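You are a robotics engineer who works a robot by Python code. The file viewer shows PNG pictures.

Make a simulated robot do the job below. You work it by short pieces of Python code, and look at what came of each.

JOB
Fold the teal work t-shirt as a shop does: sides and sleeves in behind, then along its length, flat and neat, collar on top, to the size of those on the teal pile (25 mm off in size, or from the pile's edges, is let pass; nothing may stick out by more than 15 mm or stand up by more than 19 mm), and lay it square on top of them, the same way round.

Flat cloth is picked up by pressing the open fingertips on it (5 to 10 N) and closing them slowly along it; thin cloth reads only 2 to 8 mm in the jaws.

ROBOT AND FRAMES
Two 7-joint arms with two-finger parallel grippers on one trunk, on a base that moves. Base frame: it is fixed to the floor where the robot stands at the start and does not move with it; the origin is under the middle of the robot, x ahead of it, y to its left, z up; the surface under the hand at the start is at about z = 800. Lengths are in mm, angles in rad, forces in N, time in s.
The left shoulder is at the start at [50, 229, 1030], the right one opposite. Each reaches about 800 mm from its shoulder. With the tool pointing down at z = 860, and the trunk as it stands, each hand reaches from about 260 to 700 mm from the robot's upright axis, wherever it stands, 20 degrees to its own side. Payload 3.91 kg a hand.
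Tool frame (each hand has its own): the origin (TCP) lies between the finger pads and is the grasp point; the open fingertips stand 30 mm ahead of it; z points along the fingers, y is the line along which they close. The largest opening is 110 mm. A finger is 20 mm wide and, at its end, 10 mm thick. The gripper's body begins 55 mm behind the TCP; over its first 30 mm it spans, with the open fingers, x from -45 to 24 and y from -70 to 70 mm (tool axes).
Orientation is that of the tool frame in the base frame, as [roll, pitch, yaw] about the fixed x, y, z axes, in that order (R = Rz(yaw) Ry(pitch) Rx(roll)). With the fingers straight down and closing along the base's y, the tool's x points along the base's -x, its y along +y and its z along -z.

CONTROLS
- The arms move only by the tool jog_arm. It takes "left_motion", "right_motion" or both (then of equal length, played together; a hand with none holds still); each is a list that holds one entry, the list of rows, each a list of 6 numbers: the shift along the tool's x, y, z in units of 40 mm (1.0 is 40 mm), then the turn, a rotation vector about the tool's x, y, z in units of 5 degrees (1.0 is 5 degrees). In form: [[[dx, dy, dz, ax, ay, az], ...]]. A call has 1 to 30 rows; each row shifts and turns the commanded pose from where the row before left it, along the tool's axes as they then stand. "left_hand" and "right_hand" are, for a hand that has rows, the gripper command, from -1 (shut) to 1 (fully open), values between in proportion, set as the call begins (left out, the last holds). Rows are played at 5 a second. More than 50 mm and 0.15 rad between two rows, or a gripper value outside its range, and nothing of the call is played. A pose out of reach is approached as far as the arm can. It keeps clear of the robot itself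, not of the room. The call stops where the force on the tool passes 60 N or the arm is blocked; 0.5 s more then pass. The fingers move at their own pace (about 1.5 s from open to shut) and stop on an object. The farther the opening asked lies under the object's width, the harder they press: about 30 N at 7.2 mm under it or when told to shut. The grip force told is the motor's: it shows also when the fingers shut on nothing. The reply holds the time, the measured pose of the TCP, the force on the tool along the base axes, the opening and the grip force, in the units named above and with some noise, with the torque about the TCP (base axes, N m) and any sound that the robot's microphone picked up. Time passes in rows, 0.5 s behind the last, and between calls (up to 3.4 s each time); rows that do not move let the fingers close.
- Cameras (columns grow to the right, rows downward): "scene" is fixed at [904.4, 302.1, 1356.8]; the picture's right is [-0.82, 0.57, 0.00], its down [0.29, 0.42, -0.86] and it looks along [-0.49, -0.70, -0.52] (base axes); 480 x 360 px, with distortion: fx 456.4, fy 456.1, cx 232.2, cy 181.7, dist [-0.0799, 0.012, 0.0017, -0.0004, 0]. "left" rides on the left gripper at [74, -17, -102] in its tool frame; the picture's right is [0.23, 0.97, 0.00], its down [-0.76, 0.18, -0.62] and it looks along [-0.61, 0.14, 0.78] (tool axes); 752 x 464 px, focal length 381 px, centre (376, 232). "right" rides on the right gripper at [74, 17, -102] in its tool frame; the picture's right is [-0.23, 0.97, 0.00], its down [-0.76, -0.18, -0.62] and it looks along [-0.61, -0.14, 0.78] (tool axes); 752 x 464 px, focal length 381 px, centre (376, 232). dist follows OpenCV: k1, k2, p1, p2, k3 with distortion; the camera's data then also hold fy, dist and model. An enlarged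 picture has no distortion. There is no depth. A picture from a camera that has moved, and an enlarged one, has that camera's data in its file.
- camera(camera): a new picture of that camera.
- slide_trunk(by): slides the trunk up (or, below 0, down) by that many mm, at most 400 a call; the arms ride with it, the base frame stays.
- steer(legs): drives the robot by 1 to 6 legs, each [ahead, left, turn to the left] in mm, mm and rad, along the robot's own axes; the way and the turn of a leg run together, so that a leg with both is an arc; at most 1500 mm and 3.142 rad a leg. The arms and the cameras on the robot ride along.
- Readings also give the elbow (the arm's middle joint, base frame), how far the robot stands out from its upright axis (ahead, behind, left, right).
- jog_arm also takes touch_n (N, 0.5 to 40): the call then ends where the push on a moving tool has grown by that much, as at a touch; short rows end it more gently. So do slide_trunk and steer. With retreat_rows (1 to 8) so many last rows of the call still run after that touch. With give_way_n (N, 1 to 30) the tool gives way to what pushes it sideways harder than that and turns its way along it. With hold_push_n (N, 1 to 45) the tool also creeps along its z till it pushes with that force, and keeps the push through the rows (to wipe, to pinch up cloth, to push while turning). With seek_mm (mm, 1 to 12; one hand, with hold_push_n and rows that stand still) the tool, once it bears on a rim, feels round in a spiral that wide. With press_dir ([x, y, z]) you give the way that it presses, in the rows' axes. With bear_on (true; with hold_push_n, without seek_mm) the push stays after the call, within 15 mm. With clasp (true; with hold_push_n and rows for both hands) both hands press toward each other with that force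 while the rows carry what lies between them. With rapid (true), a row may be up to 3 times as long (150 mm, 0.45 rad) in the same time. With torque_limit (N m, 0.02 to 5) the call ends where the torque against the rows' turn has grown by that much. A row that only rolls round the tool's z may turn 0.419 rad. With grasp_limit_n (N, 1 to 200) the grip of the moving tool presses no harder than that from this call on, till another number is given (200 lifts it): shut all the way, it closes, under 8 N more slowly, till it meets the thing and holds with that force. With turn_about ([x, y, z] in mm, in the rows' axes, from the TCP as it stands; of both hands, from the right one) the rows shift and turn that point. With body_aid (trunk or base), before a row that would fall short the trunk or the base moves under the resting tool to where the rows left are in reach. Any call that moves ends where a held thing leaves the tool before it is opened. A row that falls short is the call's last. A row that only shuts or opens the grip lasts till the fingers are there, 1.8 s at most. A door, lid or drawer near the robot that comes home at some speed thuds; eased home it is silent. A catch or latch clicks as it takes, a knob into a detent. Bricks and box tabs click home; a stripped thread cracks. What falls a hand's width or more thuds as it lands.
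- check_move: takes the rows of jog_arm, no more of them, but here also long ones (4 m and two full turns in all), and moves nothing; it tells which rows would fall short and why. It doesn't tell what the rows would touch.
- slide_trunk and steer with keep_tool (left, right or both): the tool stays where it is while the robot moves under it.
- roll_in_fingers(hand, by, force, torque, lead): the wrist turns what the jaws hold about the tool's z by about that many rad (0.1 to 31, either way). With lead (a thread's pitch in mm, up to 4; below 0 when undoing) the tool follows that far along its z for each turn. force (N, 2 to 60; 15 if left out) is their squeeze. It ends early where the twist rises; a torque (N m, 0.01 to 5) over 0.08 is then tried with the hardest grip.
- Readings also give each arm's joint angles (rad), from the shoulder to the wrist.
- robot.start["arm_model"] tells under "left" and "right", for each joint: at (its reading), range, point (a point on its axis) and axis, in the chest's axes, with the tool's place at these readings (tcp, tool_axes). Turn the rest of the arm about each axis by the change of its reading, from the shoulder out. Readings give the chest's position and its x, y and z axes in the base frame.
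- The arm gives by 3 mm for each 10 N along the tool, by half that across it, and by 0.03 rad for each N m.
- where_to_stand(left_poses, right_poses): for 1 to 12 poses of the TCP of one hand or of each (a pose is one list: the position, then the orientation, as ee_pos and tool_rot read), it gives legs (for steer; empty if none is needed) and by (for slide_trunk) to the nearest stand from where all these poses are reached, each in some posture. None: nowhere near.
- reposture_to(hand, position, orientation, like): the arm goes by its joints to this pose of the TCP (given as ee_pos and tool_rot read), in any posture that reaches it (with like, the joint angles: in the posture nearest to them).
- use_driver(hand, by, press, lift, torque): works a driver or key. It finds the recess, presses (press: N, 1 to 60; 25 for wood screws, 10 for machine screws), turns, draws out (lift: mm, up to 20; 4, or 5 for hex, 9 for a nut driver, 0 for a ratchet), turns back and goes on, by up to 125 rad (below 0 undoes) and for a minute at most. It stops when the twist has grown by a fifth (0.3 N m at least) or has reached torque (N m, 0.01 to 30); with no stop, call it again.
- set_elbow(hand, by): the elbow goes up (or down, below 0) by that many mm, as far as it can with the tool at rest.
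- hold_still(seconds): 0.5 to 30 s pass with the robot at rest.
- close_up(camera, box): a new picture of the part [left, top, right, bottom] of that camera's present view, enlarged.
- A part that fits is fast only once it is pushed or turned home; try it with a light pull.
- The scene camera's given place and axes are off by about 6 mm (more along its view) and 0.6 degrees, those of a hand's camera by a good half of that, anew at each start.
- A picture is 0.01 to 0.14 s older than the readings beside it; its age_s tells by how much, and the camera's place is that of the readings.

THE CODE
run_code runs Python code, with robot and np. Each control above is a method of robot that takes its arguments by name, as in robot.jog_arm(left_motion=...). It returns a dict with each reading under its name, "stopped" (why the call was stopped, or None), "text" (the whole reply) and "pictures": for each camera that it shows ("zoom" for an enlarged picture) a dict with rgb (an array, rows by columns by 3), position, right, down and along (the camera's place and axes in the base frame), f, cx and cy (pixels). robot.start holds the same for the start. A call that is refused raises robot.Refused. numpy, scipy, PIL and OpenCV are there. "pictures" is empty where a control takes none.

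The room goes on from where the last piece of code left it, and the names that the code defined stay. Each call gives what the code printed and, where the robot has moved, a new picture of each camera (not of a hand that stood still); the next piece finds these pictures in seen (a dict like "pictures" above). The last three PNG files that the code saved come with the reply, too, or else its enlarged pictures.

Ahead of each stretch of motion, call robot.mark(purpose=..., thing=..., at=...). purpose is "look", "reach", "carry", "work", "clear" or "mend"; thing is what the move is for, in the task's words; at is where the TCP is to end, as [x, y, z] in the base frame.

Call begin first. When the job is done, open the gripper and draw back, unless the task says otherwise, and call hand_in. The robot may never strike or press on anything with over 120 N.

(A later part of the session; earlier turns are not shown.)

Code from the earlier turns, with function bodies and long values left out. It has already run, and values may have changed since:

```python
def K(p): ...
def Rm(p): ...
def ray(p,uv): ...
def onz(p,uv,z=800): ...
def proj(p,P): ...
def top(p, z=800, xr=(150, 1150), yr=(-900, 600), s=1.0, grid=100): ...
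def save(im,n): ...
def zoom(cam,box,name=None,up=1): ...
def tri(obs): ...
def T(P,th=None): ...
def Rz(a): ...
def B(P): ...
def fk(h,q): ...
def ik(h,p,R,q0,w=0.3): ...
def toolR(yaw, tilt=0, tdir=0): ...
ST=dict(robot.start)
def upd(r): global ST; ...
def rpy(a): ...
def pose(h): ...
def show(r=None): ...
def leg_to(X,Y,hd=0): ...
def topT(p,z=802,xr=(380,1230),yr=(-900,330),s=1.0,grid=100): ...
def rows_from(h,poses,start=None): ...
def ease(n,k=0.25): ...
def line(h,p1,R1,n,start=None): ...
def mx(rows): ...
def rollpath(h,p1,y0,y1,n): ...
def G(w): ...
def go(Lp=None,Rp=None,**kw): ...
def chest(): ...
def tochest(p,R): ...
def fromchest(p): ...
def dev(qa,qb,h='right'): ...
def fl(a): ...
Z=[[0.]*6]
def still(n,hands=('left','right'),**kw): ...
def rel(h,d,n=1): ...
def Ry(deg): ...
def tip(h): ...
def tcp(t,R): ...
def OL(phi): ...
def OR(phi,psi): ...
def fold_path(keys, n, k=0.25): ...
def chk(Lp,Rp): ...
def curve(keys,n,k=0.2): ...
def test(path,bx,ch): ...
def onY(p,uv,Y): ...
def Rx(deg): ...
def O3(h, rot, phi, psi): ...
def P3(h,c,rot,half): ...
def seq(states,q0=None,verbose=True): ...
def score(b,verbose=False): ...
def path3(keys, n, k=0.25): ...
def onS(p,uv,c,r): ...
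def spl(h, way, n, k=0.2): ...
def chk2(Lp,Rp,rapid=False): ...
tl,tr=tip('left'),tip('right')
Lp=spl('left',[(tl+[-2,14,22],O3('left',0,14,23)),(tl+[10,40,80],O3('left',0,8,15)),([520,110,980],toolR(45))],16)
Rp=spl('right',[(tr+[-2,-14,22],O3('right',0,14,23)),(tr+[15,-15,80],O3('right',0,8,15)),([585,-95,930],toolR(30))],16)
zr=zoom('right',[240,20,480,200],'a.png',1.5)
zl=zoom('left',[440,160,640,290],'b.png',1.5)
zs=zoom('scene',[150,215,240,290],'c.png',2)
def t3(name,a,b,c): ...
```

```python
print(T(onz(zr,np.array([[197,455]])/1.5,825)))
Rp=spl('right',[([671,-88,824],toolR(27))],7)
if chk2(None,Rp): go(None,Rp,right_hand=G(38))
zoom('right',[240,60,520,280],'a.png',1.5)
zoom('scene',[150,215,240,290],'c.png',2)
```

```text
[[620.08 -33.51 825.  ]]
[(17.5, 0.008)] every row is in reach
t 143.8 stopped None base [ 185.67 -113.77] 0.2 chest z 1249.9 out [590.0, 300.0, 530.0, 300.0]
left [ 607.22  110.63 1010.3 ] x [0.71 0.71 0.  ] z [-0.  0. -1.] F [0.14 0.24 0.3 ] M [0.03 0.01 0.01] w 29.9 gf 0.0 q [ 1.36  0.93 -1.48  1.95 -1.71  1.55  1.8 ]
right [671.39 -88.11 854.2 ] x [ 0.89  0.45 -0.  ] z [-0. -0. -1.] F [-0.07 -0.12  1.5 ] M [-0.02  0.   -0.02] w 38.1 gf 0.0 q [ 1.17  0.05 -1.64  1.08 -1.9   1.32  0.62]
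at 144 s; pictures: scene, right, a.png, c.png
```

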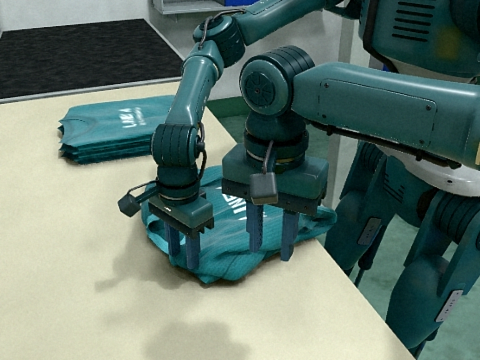

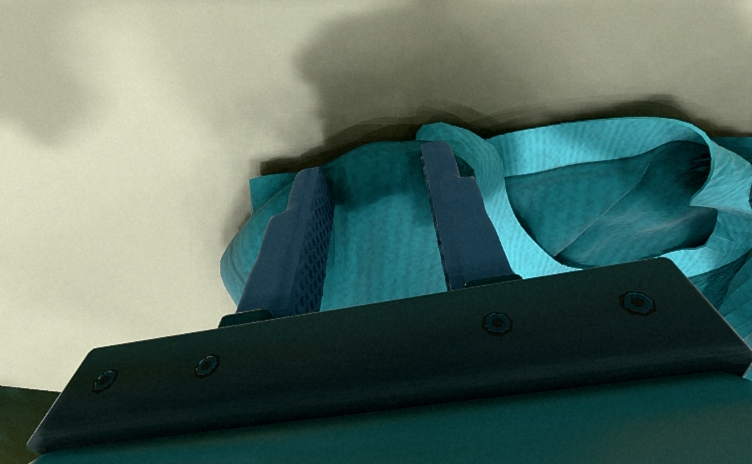

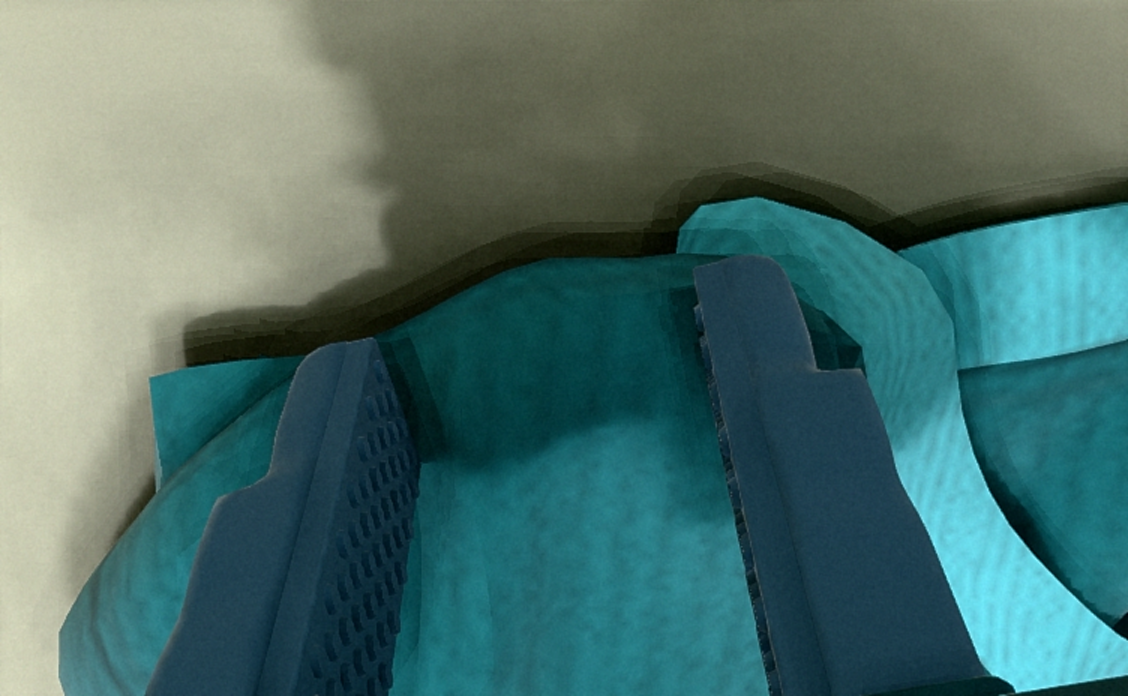

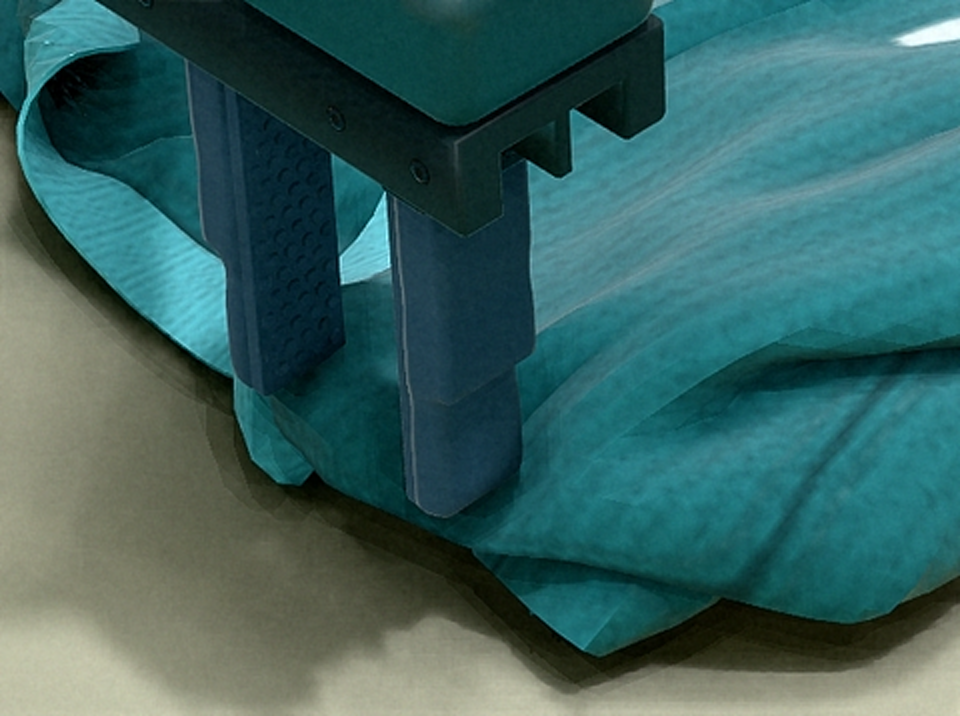

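```python
robot.mark(purpose='work',thing='teal work t-shirt: pinch the shoulder at the first fold line',at=fl(B([669,-89,838])))
r=upd(robot.jog_arm(right_motion=[rel('right',[-3,-1.5,-8],2)+Z*8],hold_push_n=5));show()
zoom('right',[240,60,520,280],'a.png',1.5)
zoom('scene',[150,215,240,290],'c.png',2)
```

```text
t 146.0 stopped None base [ 185.67 -113.77] 0.2 chest z 1249.9 out [580.0, 300.0, 530.0, 300.0]
left [ 607.15  110.51 1010.3 ] x [0.71 0.71 0.  ] z [-0.  0. -1.] F [0.38 0.51 0.2 ] M [0.02 0.05 0.01] w 29.9 gf 0.2 q [ 1.36  0.93 -1.48  1.95 -1.71  1.55  1.8 ]
right [668.3  -89.74 842.8 ] x [ 0.89  0.45 -0.  ] z [-0. -0. -1.] F [-0.34  0.12  1.6 ] M [-0.05 -0.02 -0.02] w 38.1 gf 0.1 q [ 1.15  0.05 -1.65  1.08 -1.91  1.29  0.62]
at 146 s; pictures: scene, right, a.png, c.png
```

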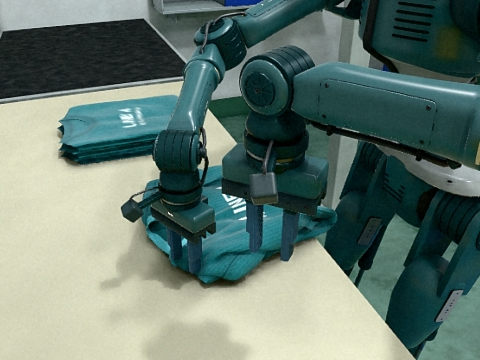

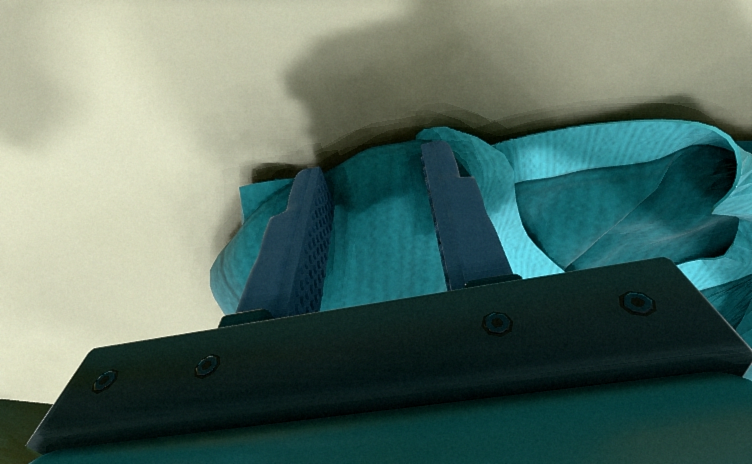

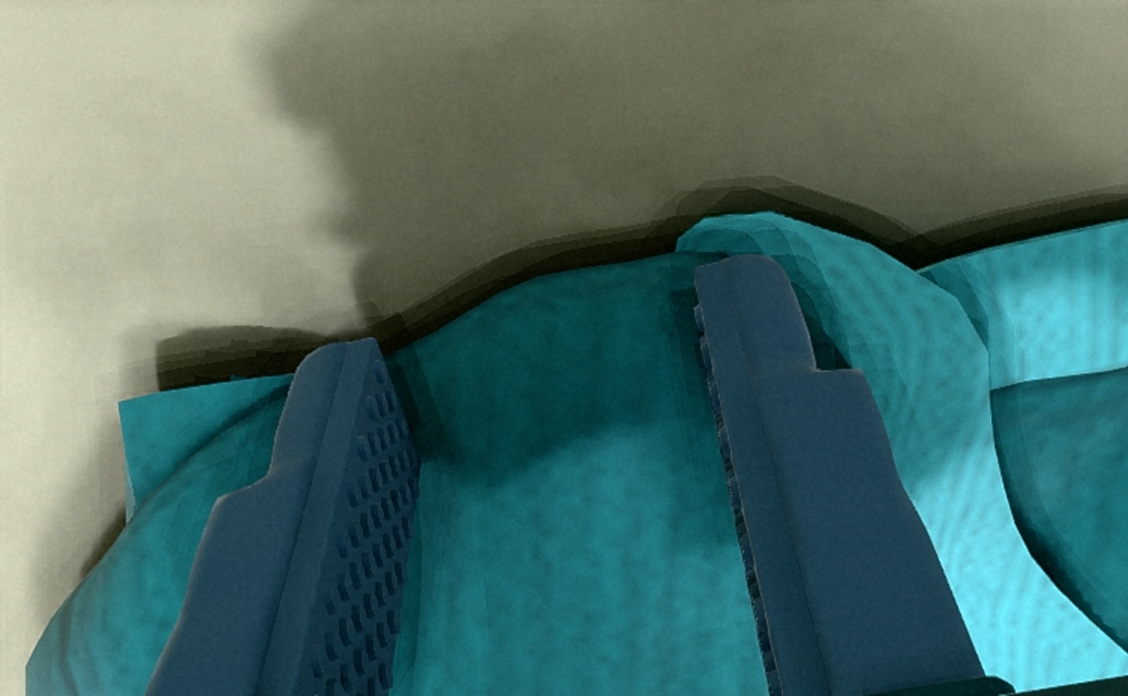

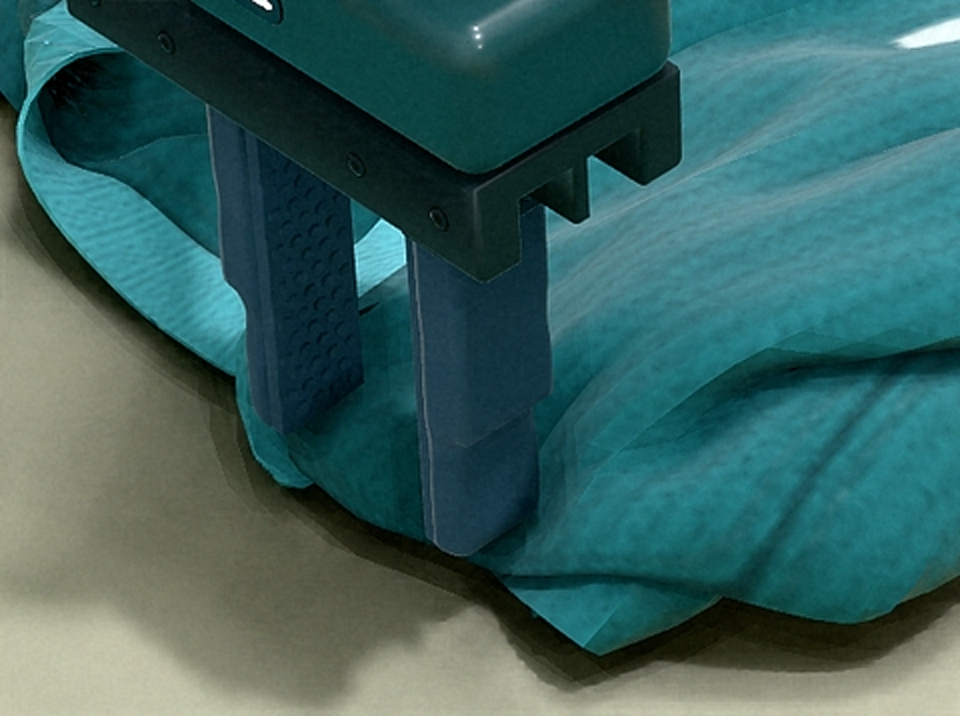

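```python
r=upd(robot.jog_arm(right_motion=[rel('right',[0,0,-5],1)+Z*7],hold_push_n=6));show()
if ST['right_force'][2]<4: still(6,hands=('right',),hold_push_n=6)
if ST['right_force'][2]>3.5: still(3,hands=('right',),hold_push_n=6,right_hand=-1)
zoom('right',[240,60,520,280],'a.png',1.5)
zoom('scene',[150,215,240,290],'c.png',2)
```

```text
t 147.9 stopped None base [ 185.67 -113.77] 0.2 chest z 1249.9 out [580.0, 300.0, 530.0, 300.0]
left [ 607.05  110.49 1010.4 ] x [0.71 0.71 0.  ] z [-0.  0. -1.] F [0.53 0.34 0.3 ] M [0.03 0.06 0.  ] w 29.9 gf 0.0 q [ 1.36  0.93 -1.48  1.95 -1.71  1.55  1.8 ]
right [667.96 -89.21 832.9 ] x [ 0.89  0.45 -0.  ] z [-0.  0. -1.] F [-0.34 -0.29  3.6 ] M [ 0.01  0.01 -0.02] w 38.1 gf 0.0 q [ 1.13  0.04 -1.65  1.04 -1.91  1.28  0.61]
t 149.3 stopped None base [ 185.67 -113.77] 0.2 chest z 1249.6 out [580.0, 300.0, 530.0, 300.0]
left [ 606.96  110.46 1010.5 ] x [0.71 0.71 0.  ] z [-0.  0. -1.] F [0.31 0.39 0.4 ] M [0.02 0.04 0.  ] w 29.9 gf 0.0 q [ 1.36  0.93 -1.48  1.95 -1.71  1.55  1.8 ]
right [667.88 -89.33 832.1 ] x [ 0.89  0.45 -0.  ] z [-0. -0. -1.] F [-0.48 -0.54  6.  ] M [-0.03  0.01 -0.03] w 38.1 gf 0.0 q [ 1.13  0.04 -1.65  1.04 -1.91  1.28  0.61]
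t 151.7 stopped None base [ 185.67 -113.77] 0.2 chest z 1249.6 out [580.0, 300.0, 530.0, 300.0]
left [ 606.86  110.44 1010.5 ] x [0.71 0.71 0.  ] z [-0.  0. -1.] F [0.51 0.44 0.5 ] M [0.03 0.06 0.01] w 29.9 gf 0.0 q [ 1.36  0.93 -1.48  1.95 -1.71  1.55  1.8 ]
right [668.54 -89.47 831.5 ] x [0.89 0.46 0.  ] z [ 0.  0. -1.] F [-0.77 -0.61  5.9 ] M [-0.06 -0.02 -0.01] w 3.9 gf 29.6 q [ 1.13  0.04 -1.66  1.04 -1.92  1.27  0.61]
at 152 s; pictures: scene, right, a.png, c.png
```

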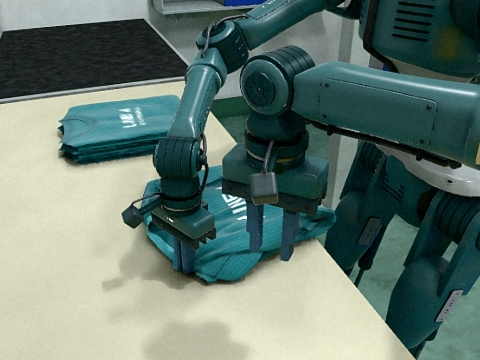

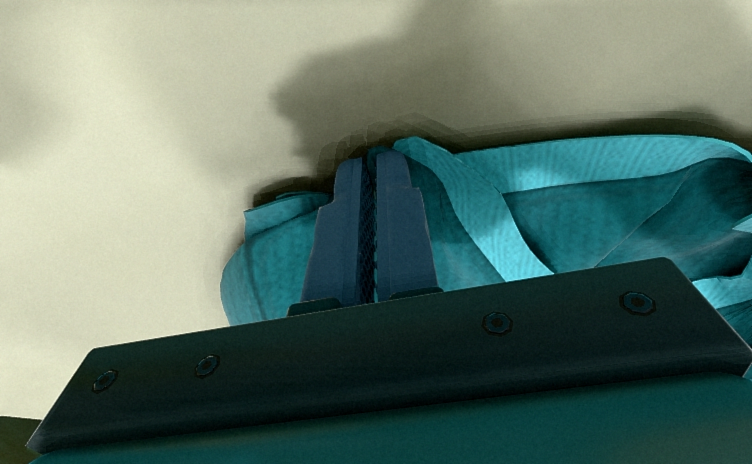

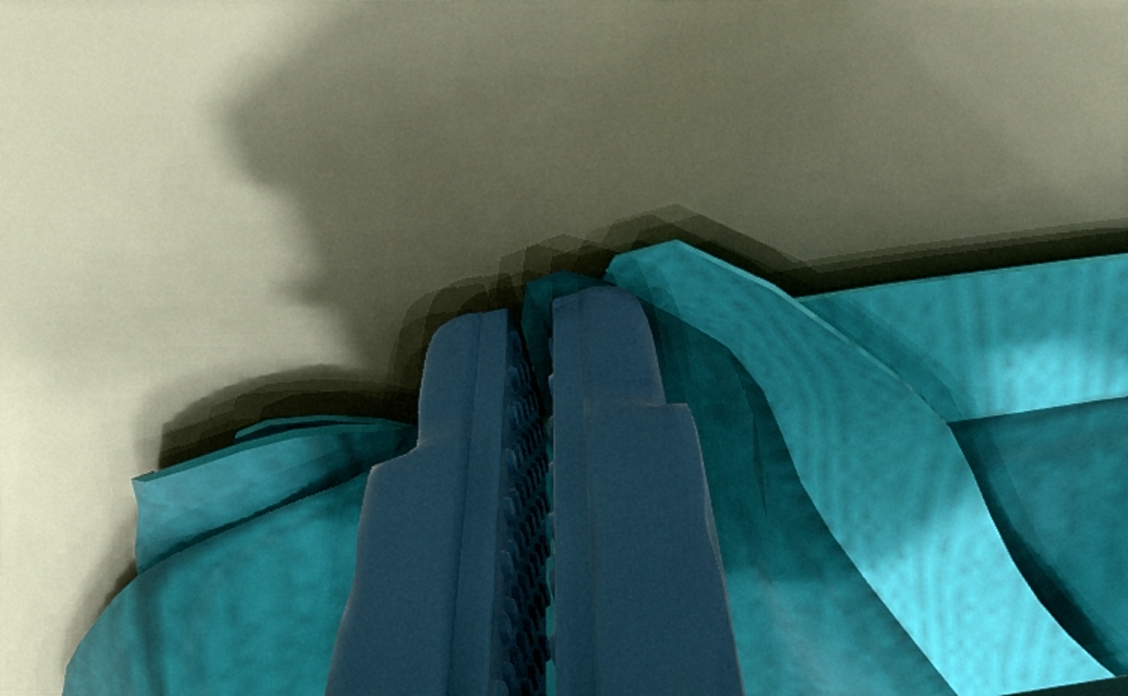

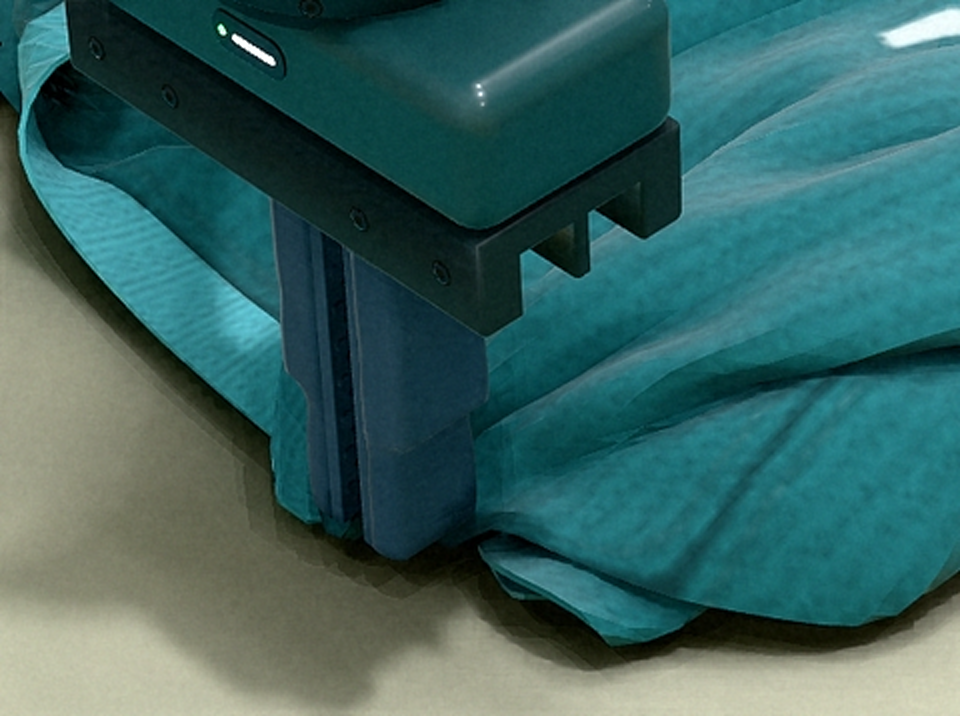

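```python
robot.mark(purpose='work',thing='teal work t-shirt: open the length fold',at=fl(B([520,-290,1080])))
Rp=spl('right',[([655,-100,880],toolR(25)),([600,-170,980],toolR(0)),([520,-290,1050],toolR(-45))],16)
if chk2(None,Rp): go(None,Rp)
zoom('scene',[125,145,335,300],'a.png',2)
```

```text
[(33.3, 0.115)] every row is in reach
t 155.3 stopped None base [ 185.67 -113.77] 0.2 chest z 1249.6 out [480.0, 300.0, 530.0, 530.0]
left [ 607.15  110.51 1010.4 ] x [0.71 0.71 0.  ] z [-0.  0. -1.] F [0.14 0.24 0.4 ] M [0.04 0.02 0.  ] w 29.9 gf 0.0 q [ 1.36  0.93 -1.48  1.95 -1.71  1.55  1.8 ]
right [ 519.56 -290.31 1078.9 ] x [ 0.71 -0.71  0.  ] z [ 0. -0. -1.] F [-0.24  0.14  0.9 ] M [-0.06 -0.04  0.04] w 3.7 gf 30.3 q [ 1.39  0.92 -1.29  2.29 -1.57  1.74  2.15]
at 155 s; pictures: scene, right, a.png
```

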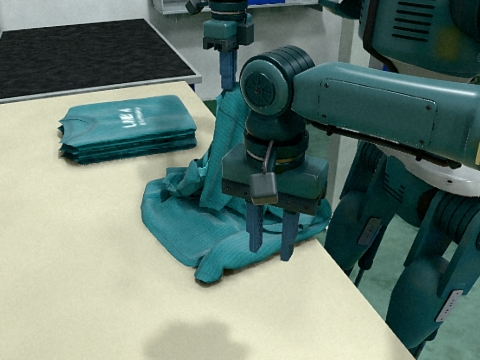

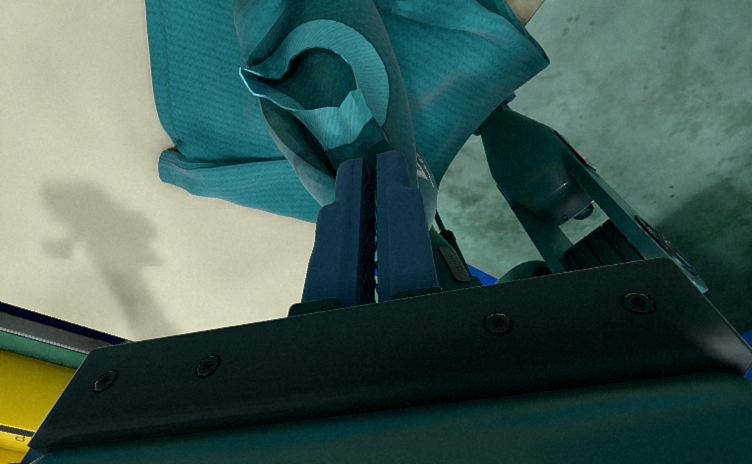

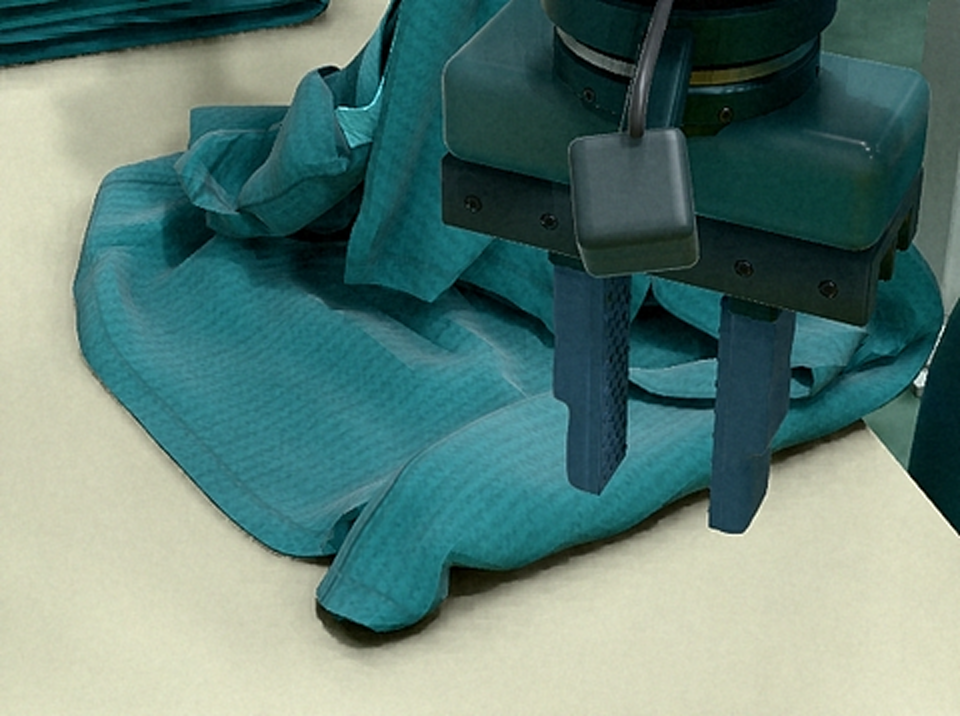

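```python
robot.mark(purpose='reach',thing='teal work t-shirt, hem at the first fold line',at=fl(B([680,-110,830])))
Lp=spl('left',[([672,-75,915],OL(-3))],10)
if chk2(Lp,None): go(Lp,None,left_hand=G(38))
```

```text
[(24.2, 0.092)] every row is in reach
t 158.0 stopped None base [ 185.67 -113.77] 0.2 chest z 1249.6 out [550.0, 300.0, 350.0, 530.0]
left [673.06 -75.07 945.2 ] x [-0.  1. -0.] z [-0.05 -0.   -1.  ] F [0.21 0.37 0.3 ] M [0.01 0.01 0.  ] w 37.9 gf 0.1 q [ 1.26  0.27 -1.49  1.36 -1.82  1.53  2.65]
right [ 519.87 -289.92 1078.8 ] x [ 0.71 -0.71  0.  ] z [ 0. -0. -1.] F [-0.17  0.27  0.8 ] M [-0.07 -0.03  0.03] w 3.7 gf 30.5 q [ 1.39  0.92 -1.3   2.29 -1.57  1.74  2.15]
at 158 s; pictures: scene, left
```

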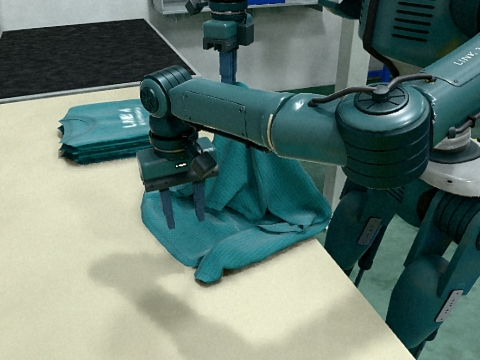

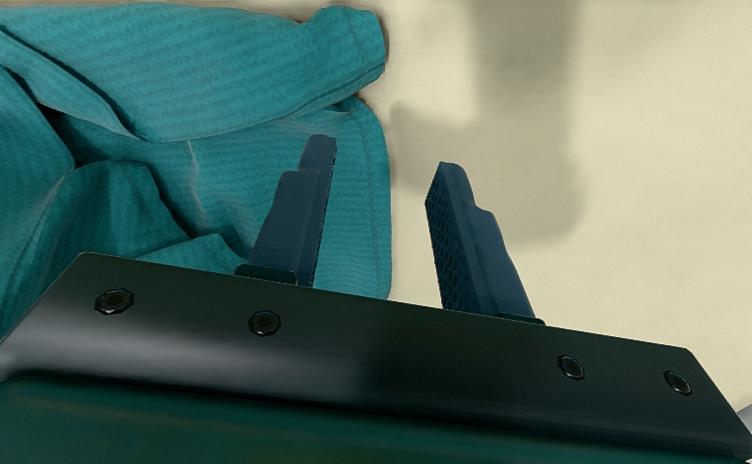

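```python
S15=dict(seen)
zl=zoom('left',[260,0,440,170],'a.png',1.5)
zs=zoom('scene',[175,235,245,290],'b.png',2)
save(topT(S15['left'],z=803,xr=(480,780),yr=(-330,0),s=3,grid=50),'c.png')
```

```text
at 158 s; pictures: a.png, b.png, c.png
```

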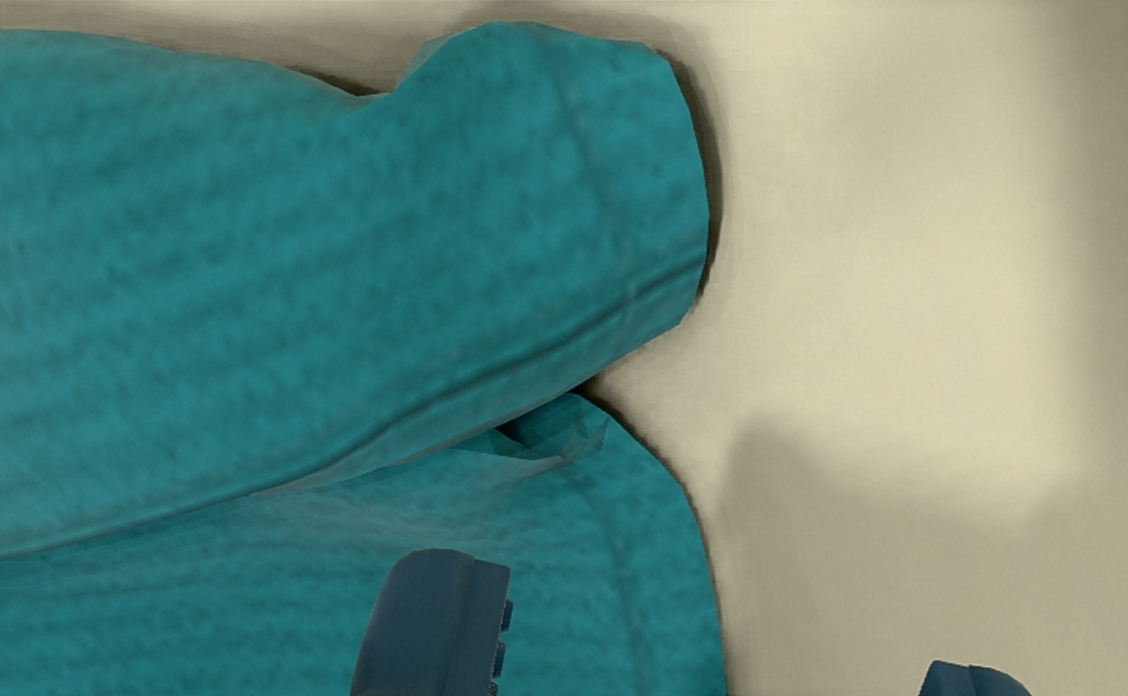

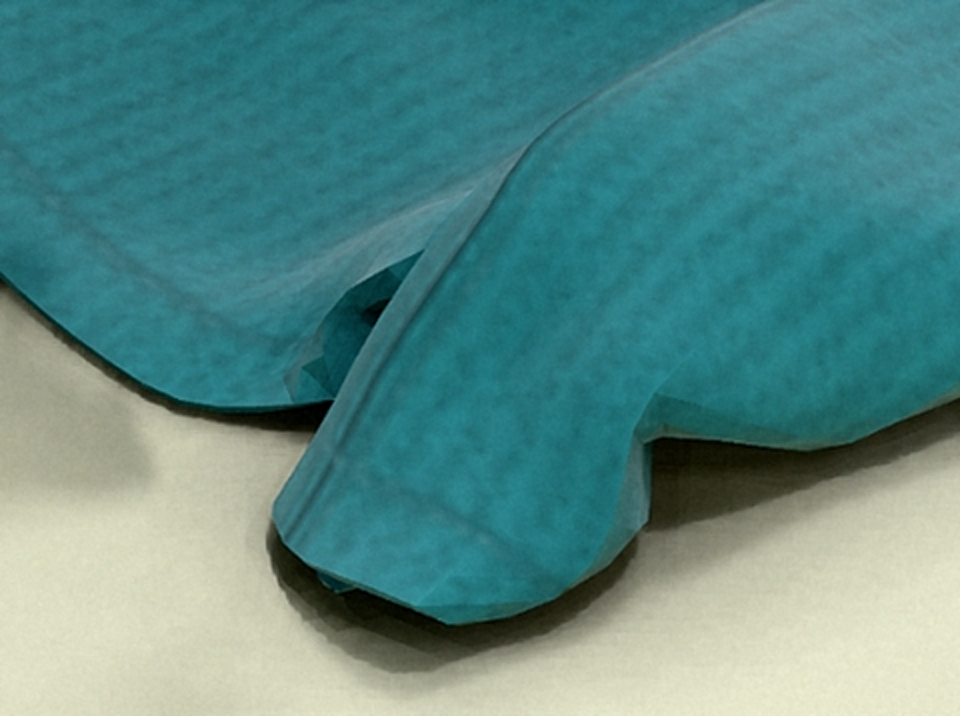

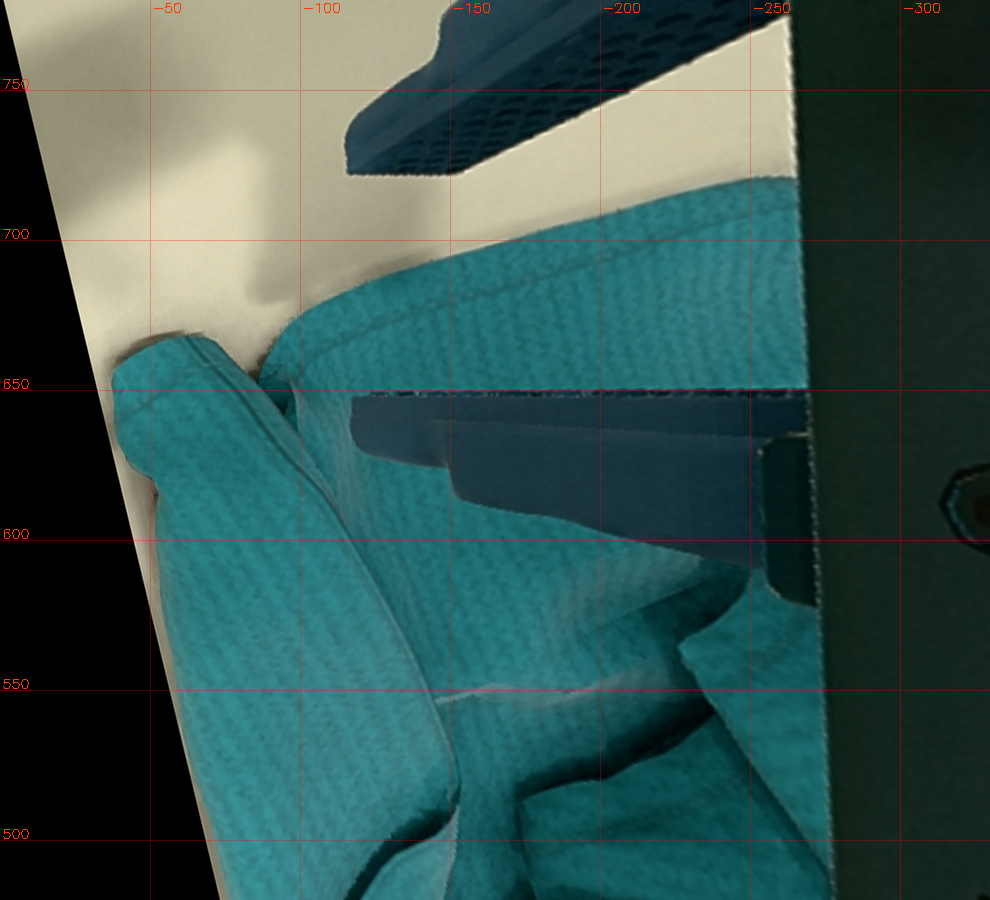

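```python
robot.mark(purpose='mend',thing='teal work t-shirt: pull the rolled hem corner out flat',at=fl(B([657,-62,835])))
Lp=spl('left',[([658,-63,850],toolR(45)),([657,-62,808],toolR(40))],9)
if chk2(Lp,None):
    go(Lp,None,left_hand=G(26))
    still(6,hands=('left',),hold_push_n=5)
zoom('left',[250,60,530,280],'a.png',1.5)
```

```text
[(27.2, 0.124)] every row is in reach
t 160.2 stopped None base [ 185.67 -113.77] 0.2 chest z 1249.6 out [540.0, 300.0, 360.0, 530.0]
left [657.38 -61.69 838.4 ] x [0.77 0.64 0.  ] z [ 0.  0. -1.] F [0.38 0.51 0.7 ] M [0.01 0.05 0.01] w 25.8 gf 0.1 q [ 1.14  0.28 -1.65  1.31 -1.94  1.28  1.79]
right [ 519.77 -289.94 1078.8 ] x [ 0.71 -0.71  0.  ] z [ 0. -0. -1.] F [-0.29 -0.08  0.7 ] M [-0.03 -0.05  0.03] w 3.7 gf 29.7 q [ 1.39  0.92 -1.3   2.29 -1.57  1.74  2.15]
t 161.6 stopped None base [ 185.67 -113.77] 0.2 chest z 1249.6 out [540.0, 300.0, 360.0, 530.0]
left [657.21 -61.83 832.5 ] x [0.77 0.64 0.  ] z [ 0.  0. -1.] F [0.26 0.58 5.  ] M [0.07 0.13 0.  ] w 26.0 gf 0.6 q [ 1.13  0.27 -1.65  1.29 -1.94  1.27  1.78]
right [ 519.58 -289.99 1078.9 ] x [ 0.71 -0.71  0.  ] z [ 0. -0. -1.] F [-0.32  0.02  0.6 ] M [-0.04 -0.04  0.03] w 3.7 gf 30.4 q [ 1.39  0.92 -1.3   2.29 -1.57  1.74  2.15]
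at 162 s; pictures: scene, left, a.png
```

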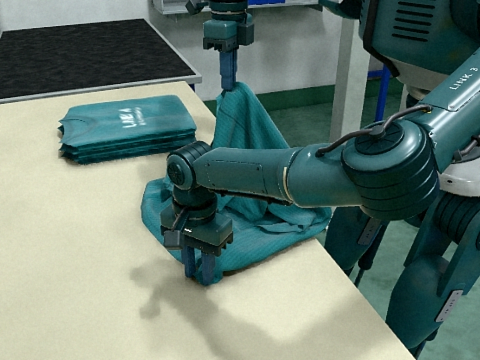

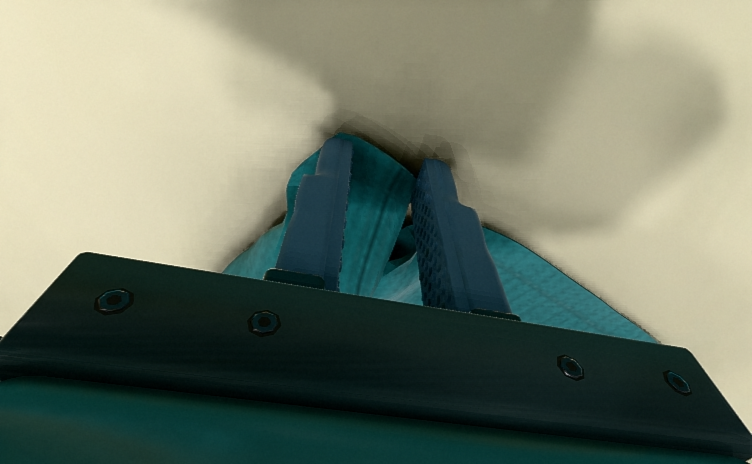

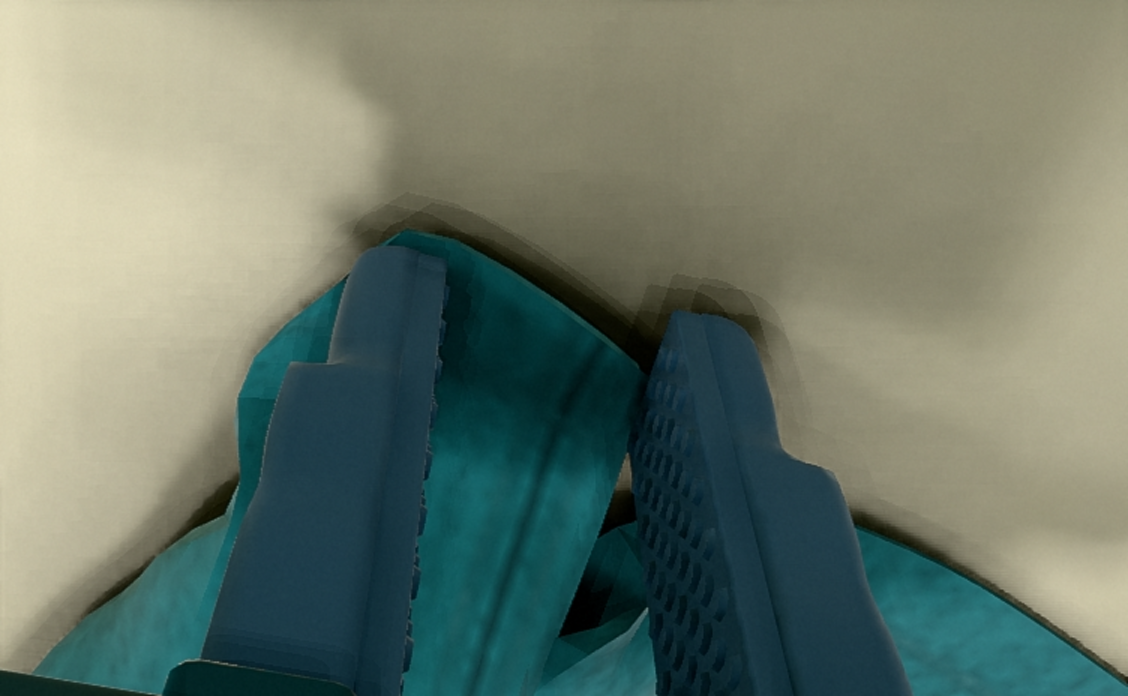

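```python
r=upd(robot.jog_arm(left_motion=[rel('left',[-2.5,3,0])+Z*2],left_hand=-1,hold_push_n=5));show()
t=tip('left')
Lp=spl('left',[(t+[-2,8,35],toolR(38)),([650,-10,850],toolR(28)),([645,35,825],toolR(20))],10)
if chk2(Lp,None): go(Lp,None)
zoom('scene',[150,205,290,310],'b.png',2)
```

```text
t 162.5 stopped None base [ 185.67 -113.77] 0.2 chest z 1249.6 out [540.0, 300.0, 360.0, 530.0]
left [654.36 -58.03 832.5 ] x [0.76 0.64 0.  ] z [-0.    0.01 -1.  ] F [-0.62  1.18  5.2 ] M [ 0.05  0.1  -0.01] w 0.0 gf 23.5 q [ 1.12  0.28 -1.65  1.31 -1.95  1.28  1.8 ]
right [ 519.26 -289.97 1078.7 ] x [ 0.71 -0.71  0.  ] z [ 0. -0. -1.] F [-0.07 -0.12  0.7 ] M [-0.02 -0.03  0.03] w 3.7 gf 30.6 q [ 1.39  0.92 -1.3   2.29 -1.57  1.74  2.15]
[(18.2, 0.054)] every row is in reach
t 163.6 stopped stopped in row 4 (left hand): the held thing left the tool; the commanded pose is now the measured one base [ 185.67 -113.77] 0.2 chest z 1249.6 out [540.0, 300.0, 370.0, 530.0]
left [653.42 -54.04 856.3 ] x [0.78 0.62 0.  ] z [ 0.01 -0.   -1.  ] F [0.1  0.03 0.4 ] M [0.07 0.01 0.  ] w 0.0 gf 23.1 q [ 1.16  0.33 -1.64  1.39 -1.93  1.31  1.79]
right [ 519.77 -290.36 1078.6 ] x [ 0.71 -0.71  0.  ] z [ 0. -0. -1.] F [-0.21 -0.37  0.8 ] M [ 0.01 -0.04  0.04] w 3.7 gf 30.3 q [ 1.39  0.92 -1.3   2.29 -1.57  1.74  2.15]
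at 164 s; pictures: scene, left, b.png
```

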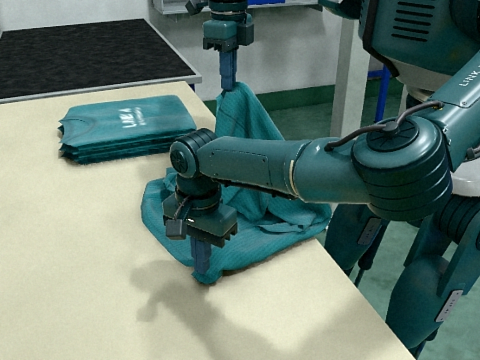

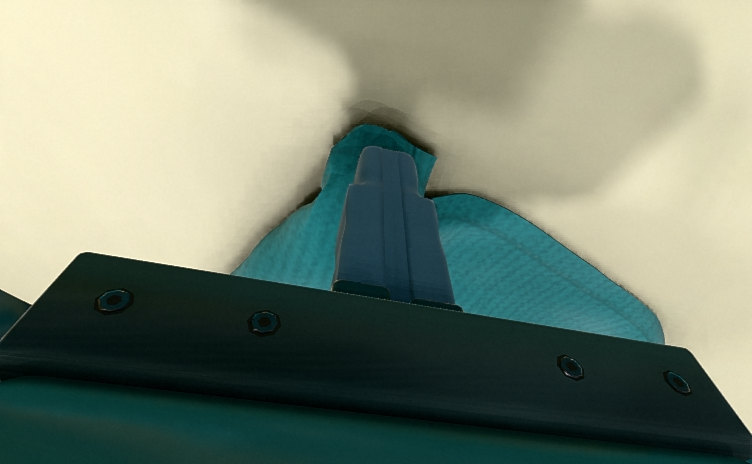

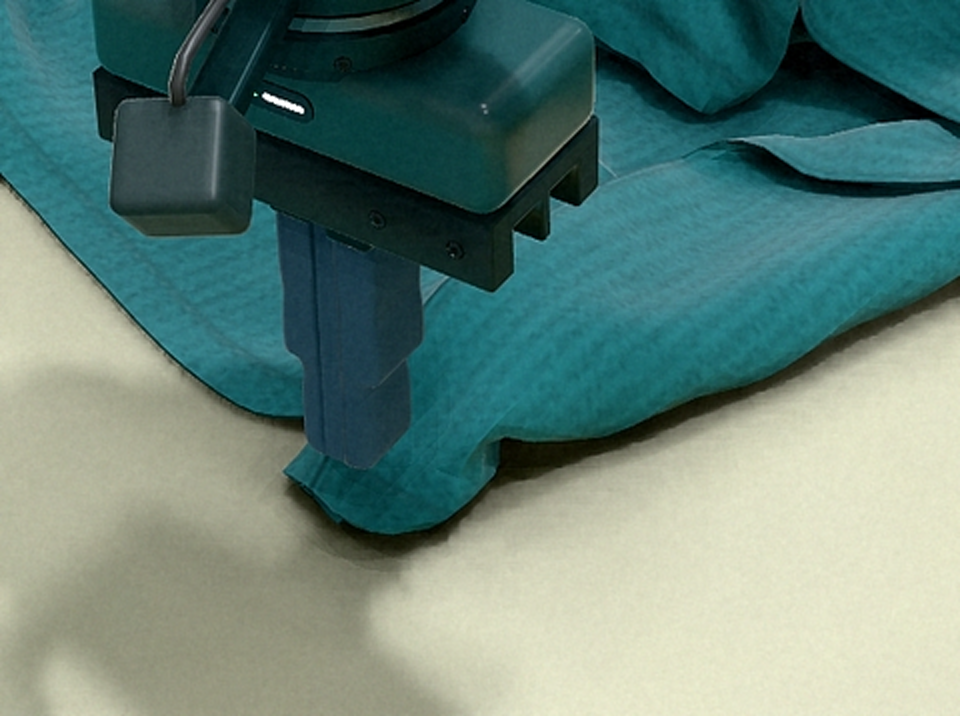

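```python
zs2=zoom('scene',[175,235,245,290],'b.png',2)
zl2=zoom('left',[280,100,500,260],'a.png',1.4)
x,e=tri([(zs,(345/2,445/2)),(zl,(630/1.5,297/1.5))]);print('seam x stitch',T(x),e)
x,e=tri([(zs,(500/2,185/2)),(zl,(370/1.5,440/1.5))]);print('seam',T(x),e)
for z in (812,820): print(z,T(onz(zl,np.array([[705,255],[630,297],[500,360],[400,420],[320,465],[680,323],[580,388],[480,435]])/1.5,z)))
```

```text
seam x stitch [653.13 -63.12 819.76] [6.2, 6.2]
seam [622.76 -86.42 836.64] [5.5, 5.5]
812 [[ 668.03  -59.27  812.  ]
 [ 658.86  -67.44  812.  ]
 [ 641.92  -80.91  812.  ]
 [ 628.44  -93.57  812.  ]
 [ 617.07 -103.72  812.  ]
 [ 666.75  -69.22  812.  ]
 [ 654.34  -82.05  812.  ]
 [ 640.76  -92.84  812.  ]]
820 [[ 667.8   -57.28  820.  ]
 [ 658.94  -65.18  820.  ]
 [ 642.58  -78.19  820.  ]
 [ 629.55  -90.42  820.  ]
 [ 618.57 -100.23  820.  ]
 [ 666.56  -66.9   820.  ]
 [ 654.57  -79.29  820.  ]
 [ 641.45  -89.71  820.  ]]
at 164 s; pictures: b.png, a.png
```

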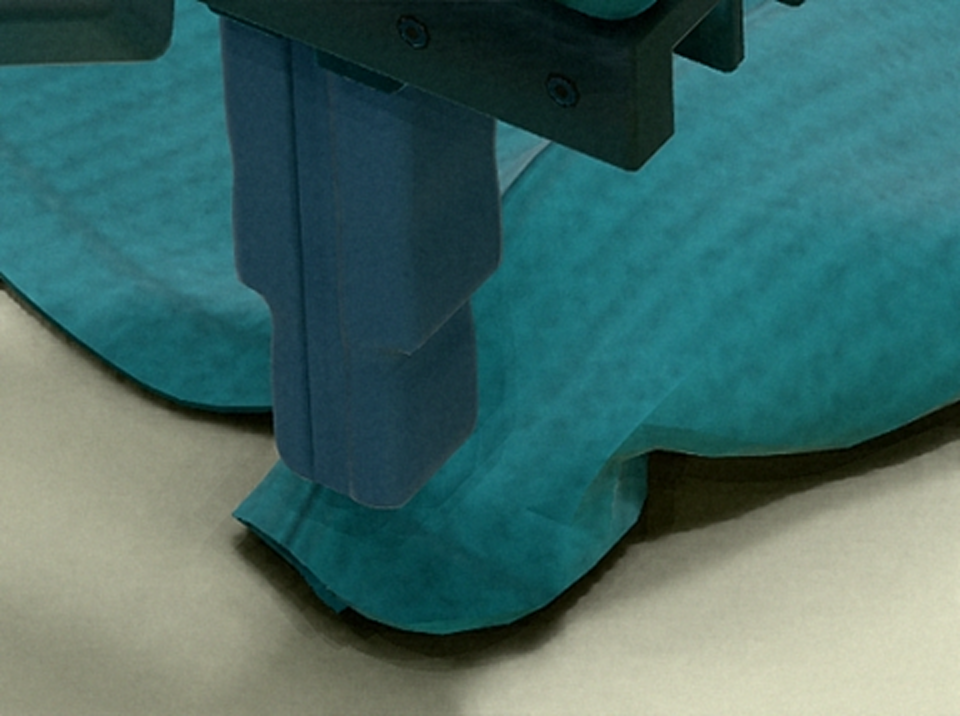

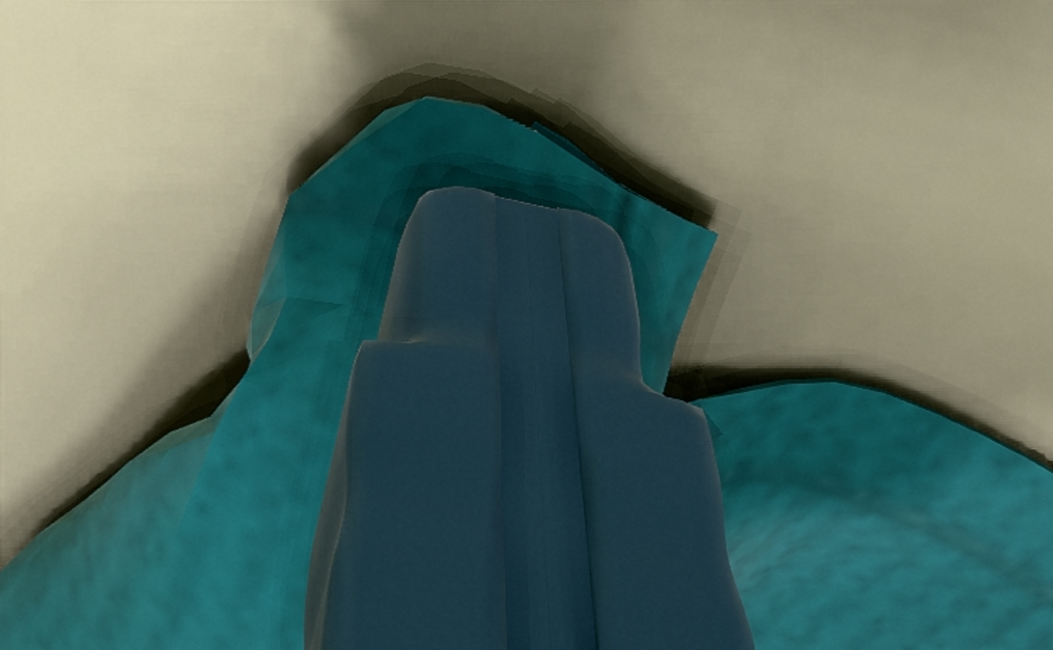

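```python
t=tip('left')
Lp=spl('left',[(t+[-2,-3,22],toolR(20)),([644,-72,852],toolR(-35)),([642,-74,810],toolR(-48))],15,0.12)
if chk2(Lp,None):
    go(Lp,None,left_hand=G(36))
    still(7,hands=('left',),hold_push_n=6)
zoom('left',[250,60,530,280],'a.png',1.5)
```

```text
[(21.5, 0.114)] every row is in reach
t 167.2 stopped None base [ 185.58 -113.8 ] 0.2 chest z 1249.6 out [540.0, 300.0, 360.0, 530.0]
left [642.12 -73.72 840.8 ] x [ 0.67 -0.74  0.  ] z [ 0. -0. -1.] F [0.38 0.51 2.7 ] M [0.01 0.12 0.  ] w 36.0 gf 0.0 q [ 1.2   0.26 -1.76  1.36 -1.87  1.23  0.35]
right [ 519.45 -289.92 1078.8 ] x [ 0.71 -0.71  0.  ] z [ 0. -0. -1.] F [-0.22  0.05  0.7 ] M [-0.04 -0.03  0.03] w 3.7 gf 29.8 q [ 1.39  0.92 -1.3   2.29 -1.57  1.74  2.15]
t 168.8 stopped None base [ 185.67 -113.77] 0.2 chest z 1249.6 out [540.0, 300.0, 350.0, 530.0]
left [641.25 -74.36 835.5 ] x [ 0.67 -0.74  0.  ] z [ 0. -0. -1.] F [0.58 0.56 4.3 ] M [ 0.02  0.18 -0.01] w 36.0 gf 0.1 q [ 1.2   0.26 -1.77  1.35 -1.88  1.22  0.35]
right [ 519.38 -290.05 1078.8 ] x [ 0.71 -0.71  0.  ] z [ 0. -0. -1.] F [-0.39 -0.1   0.7 ] M [-0.03 -0.06  0.03] w 3.7 gf 29.8 q [ 1.39  0.92 -1.3   2.29 -1.57  1.74  2.15]
at 169 s; pictures: scene, left, a.png
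```

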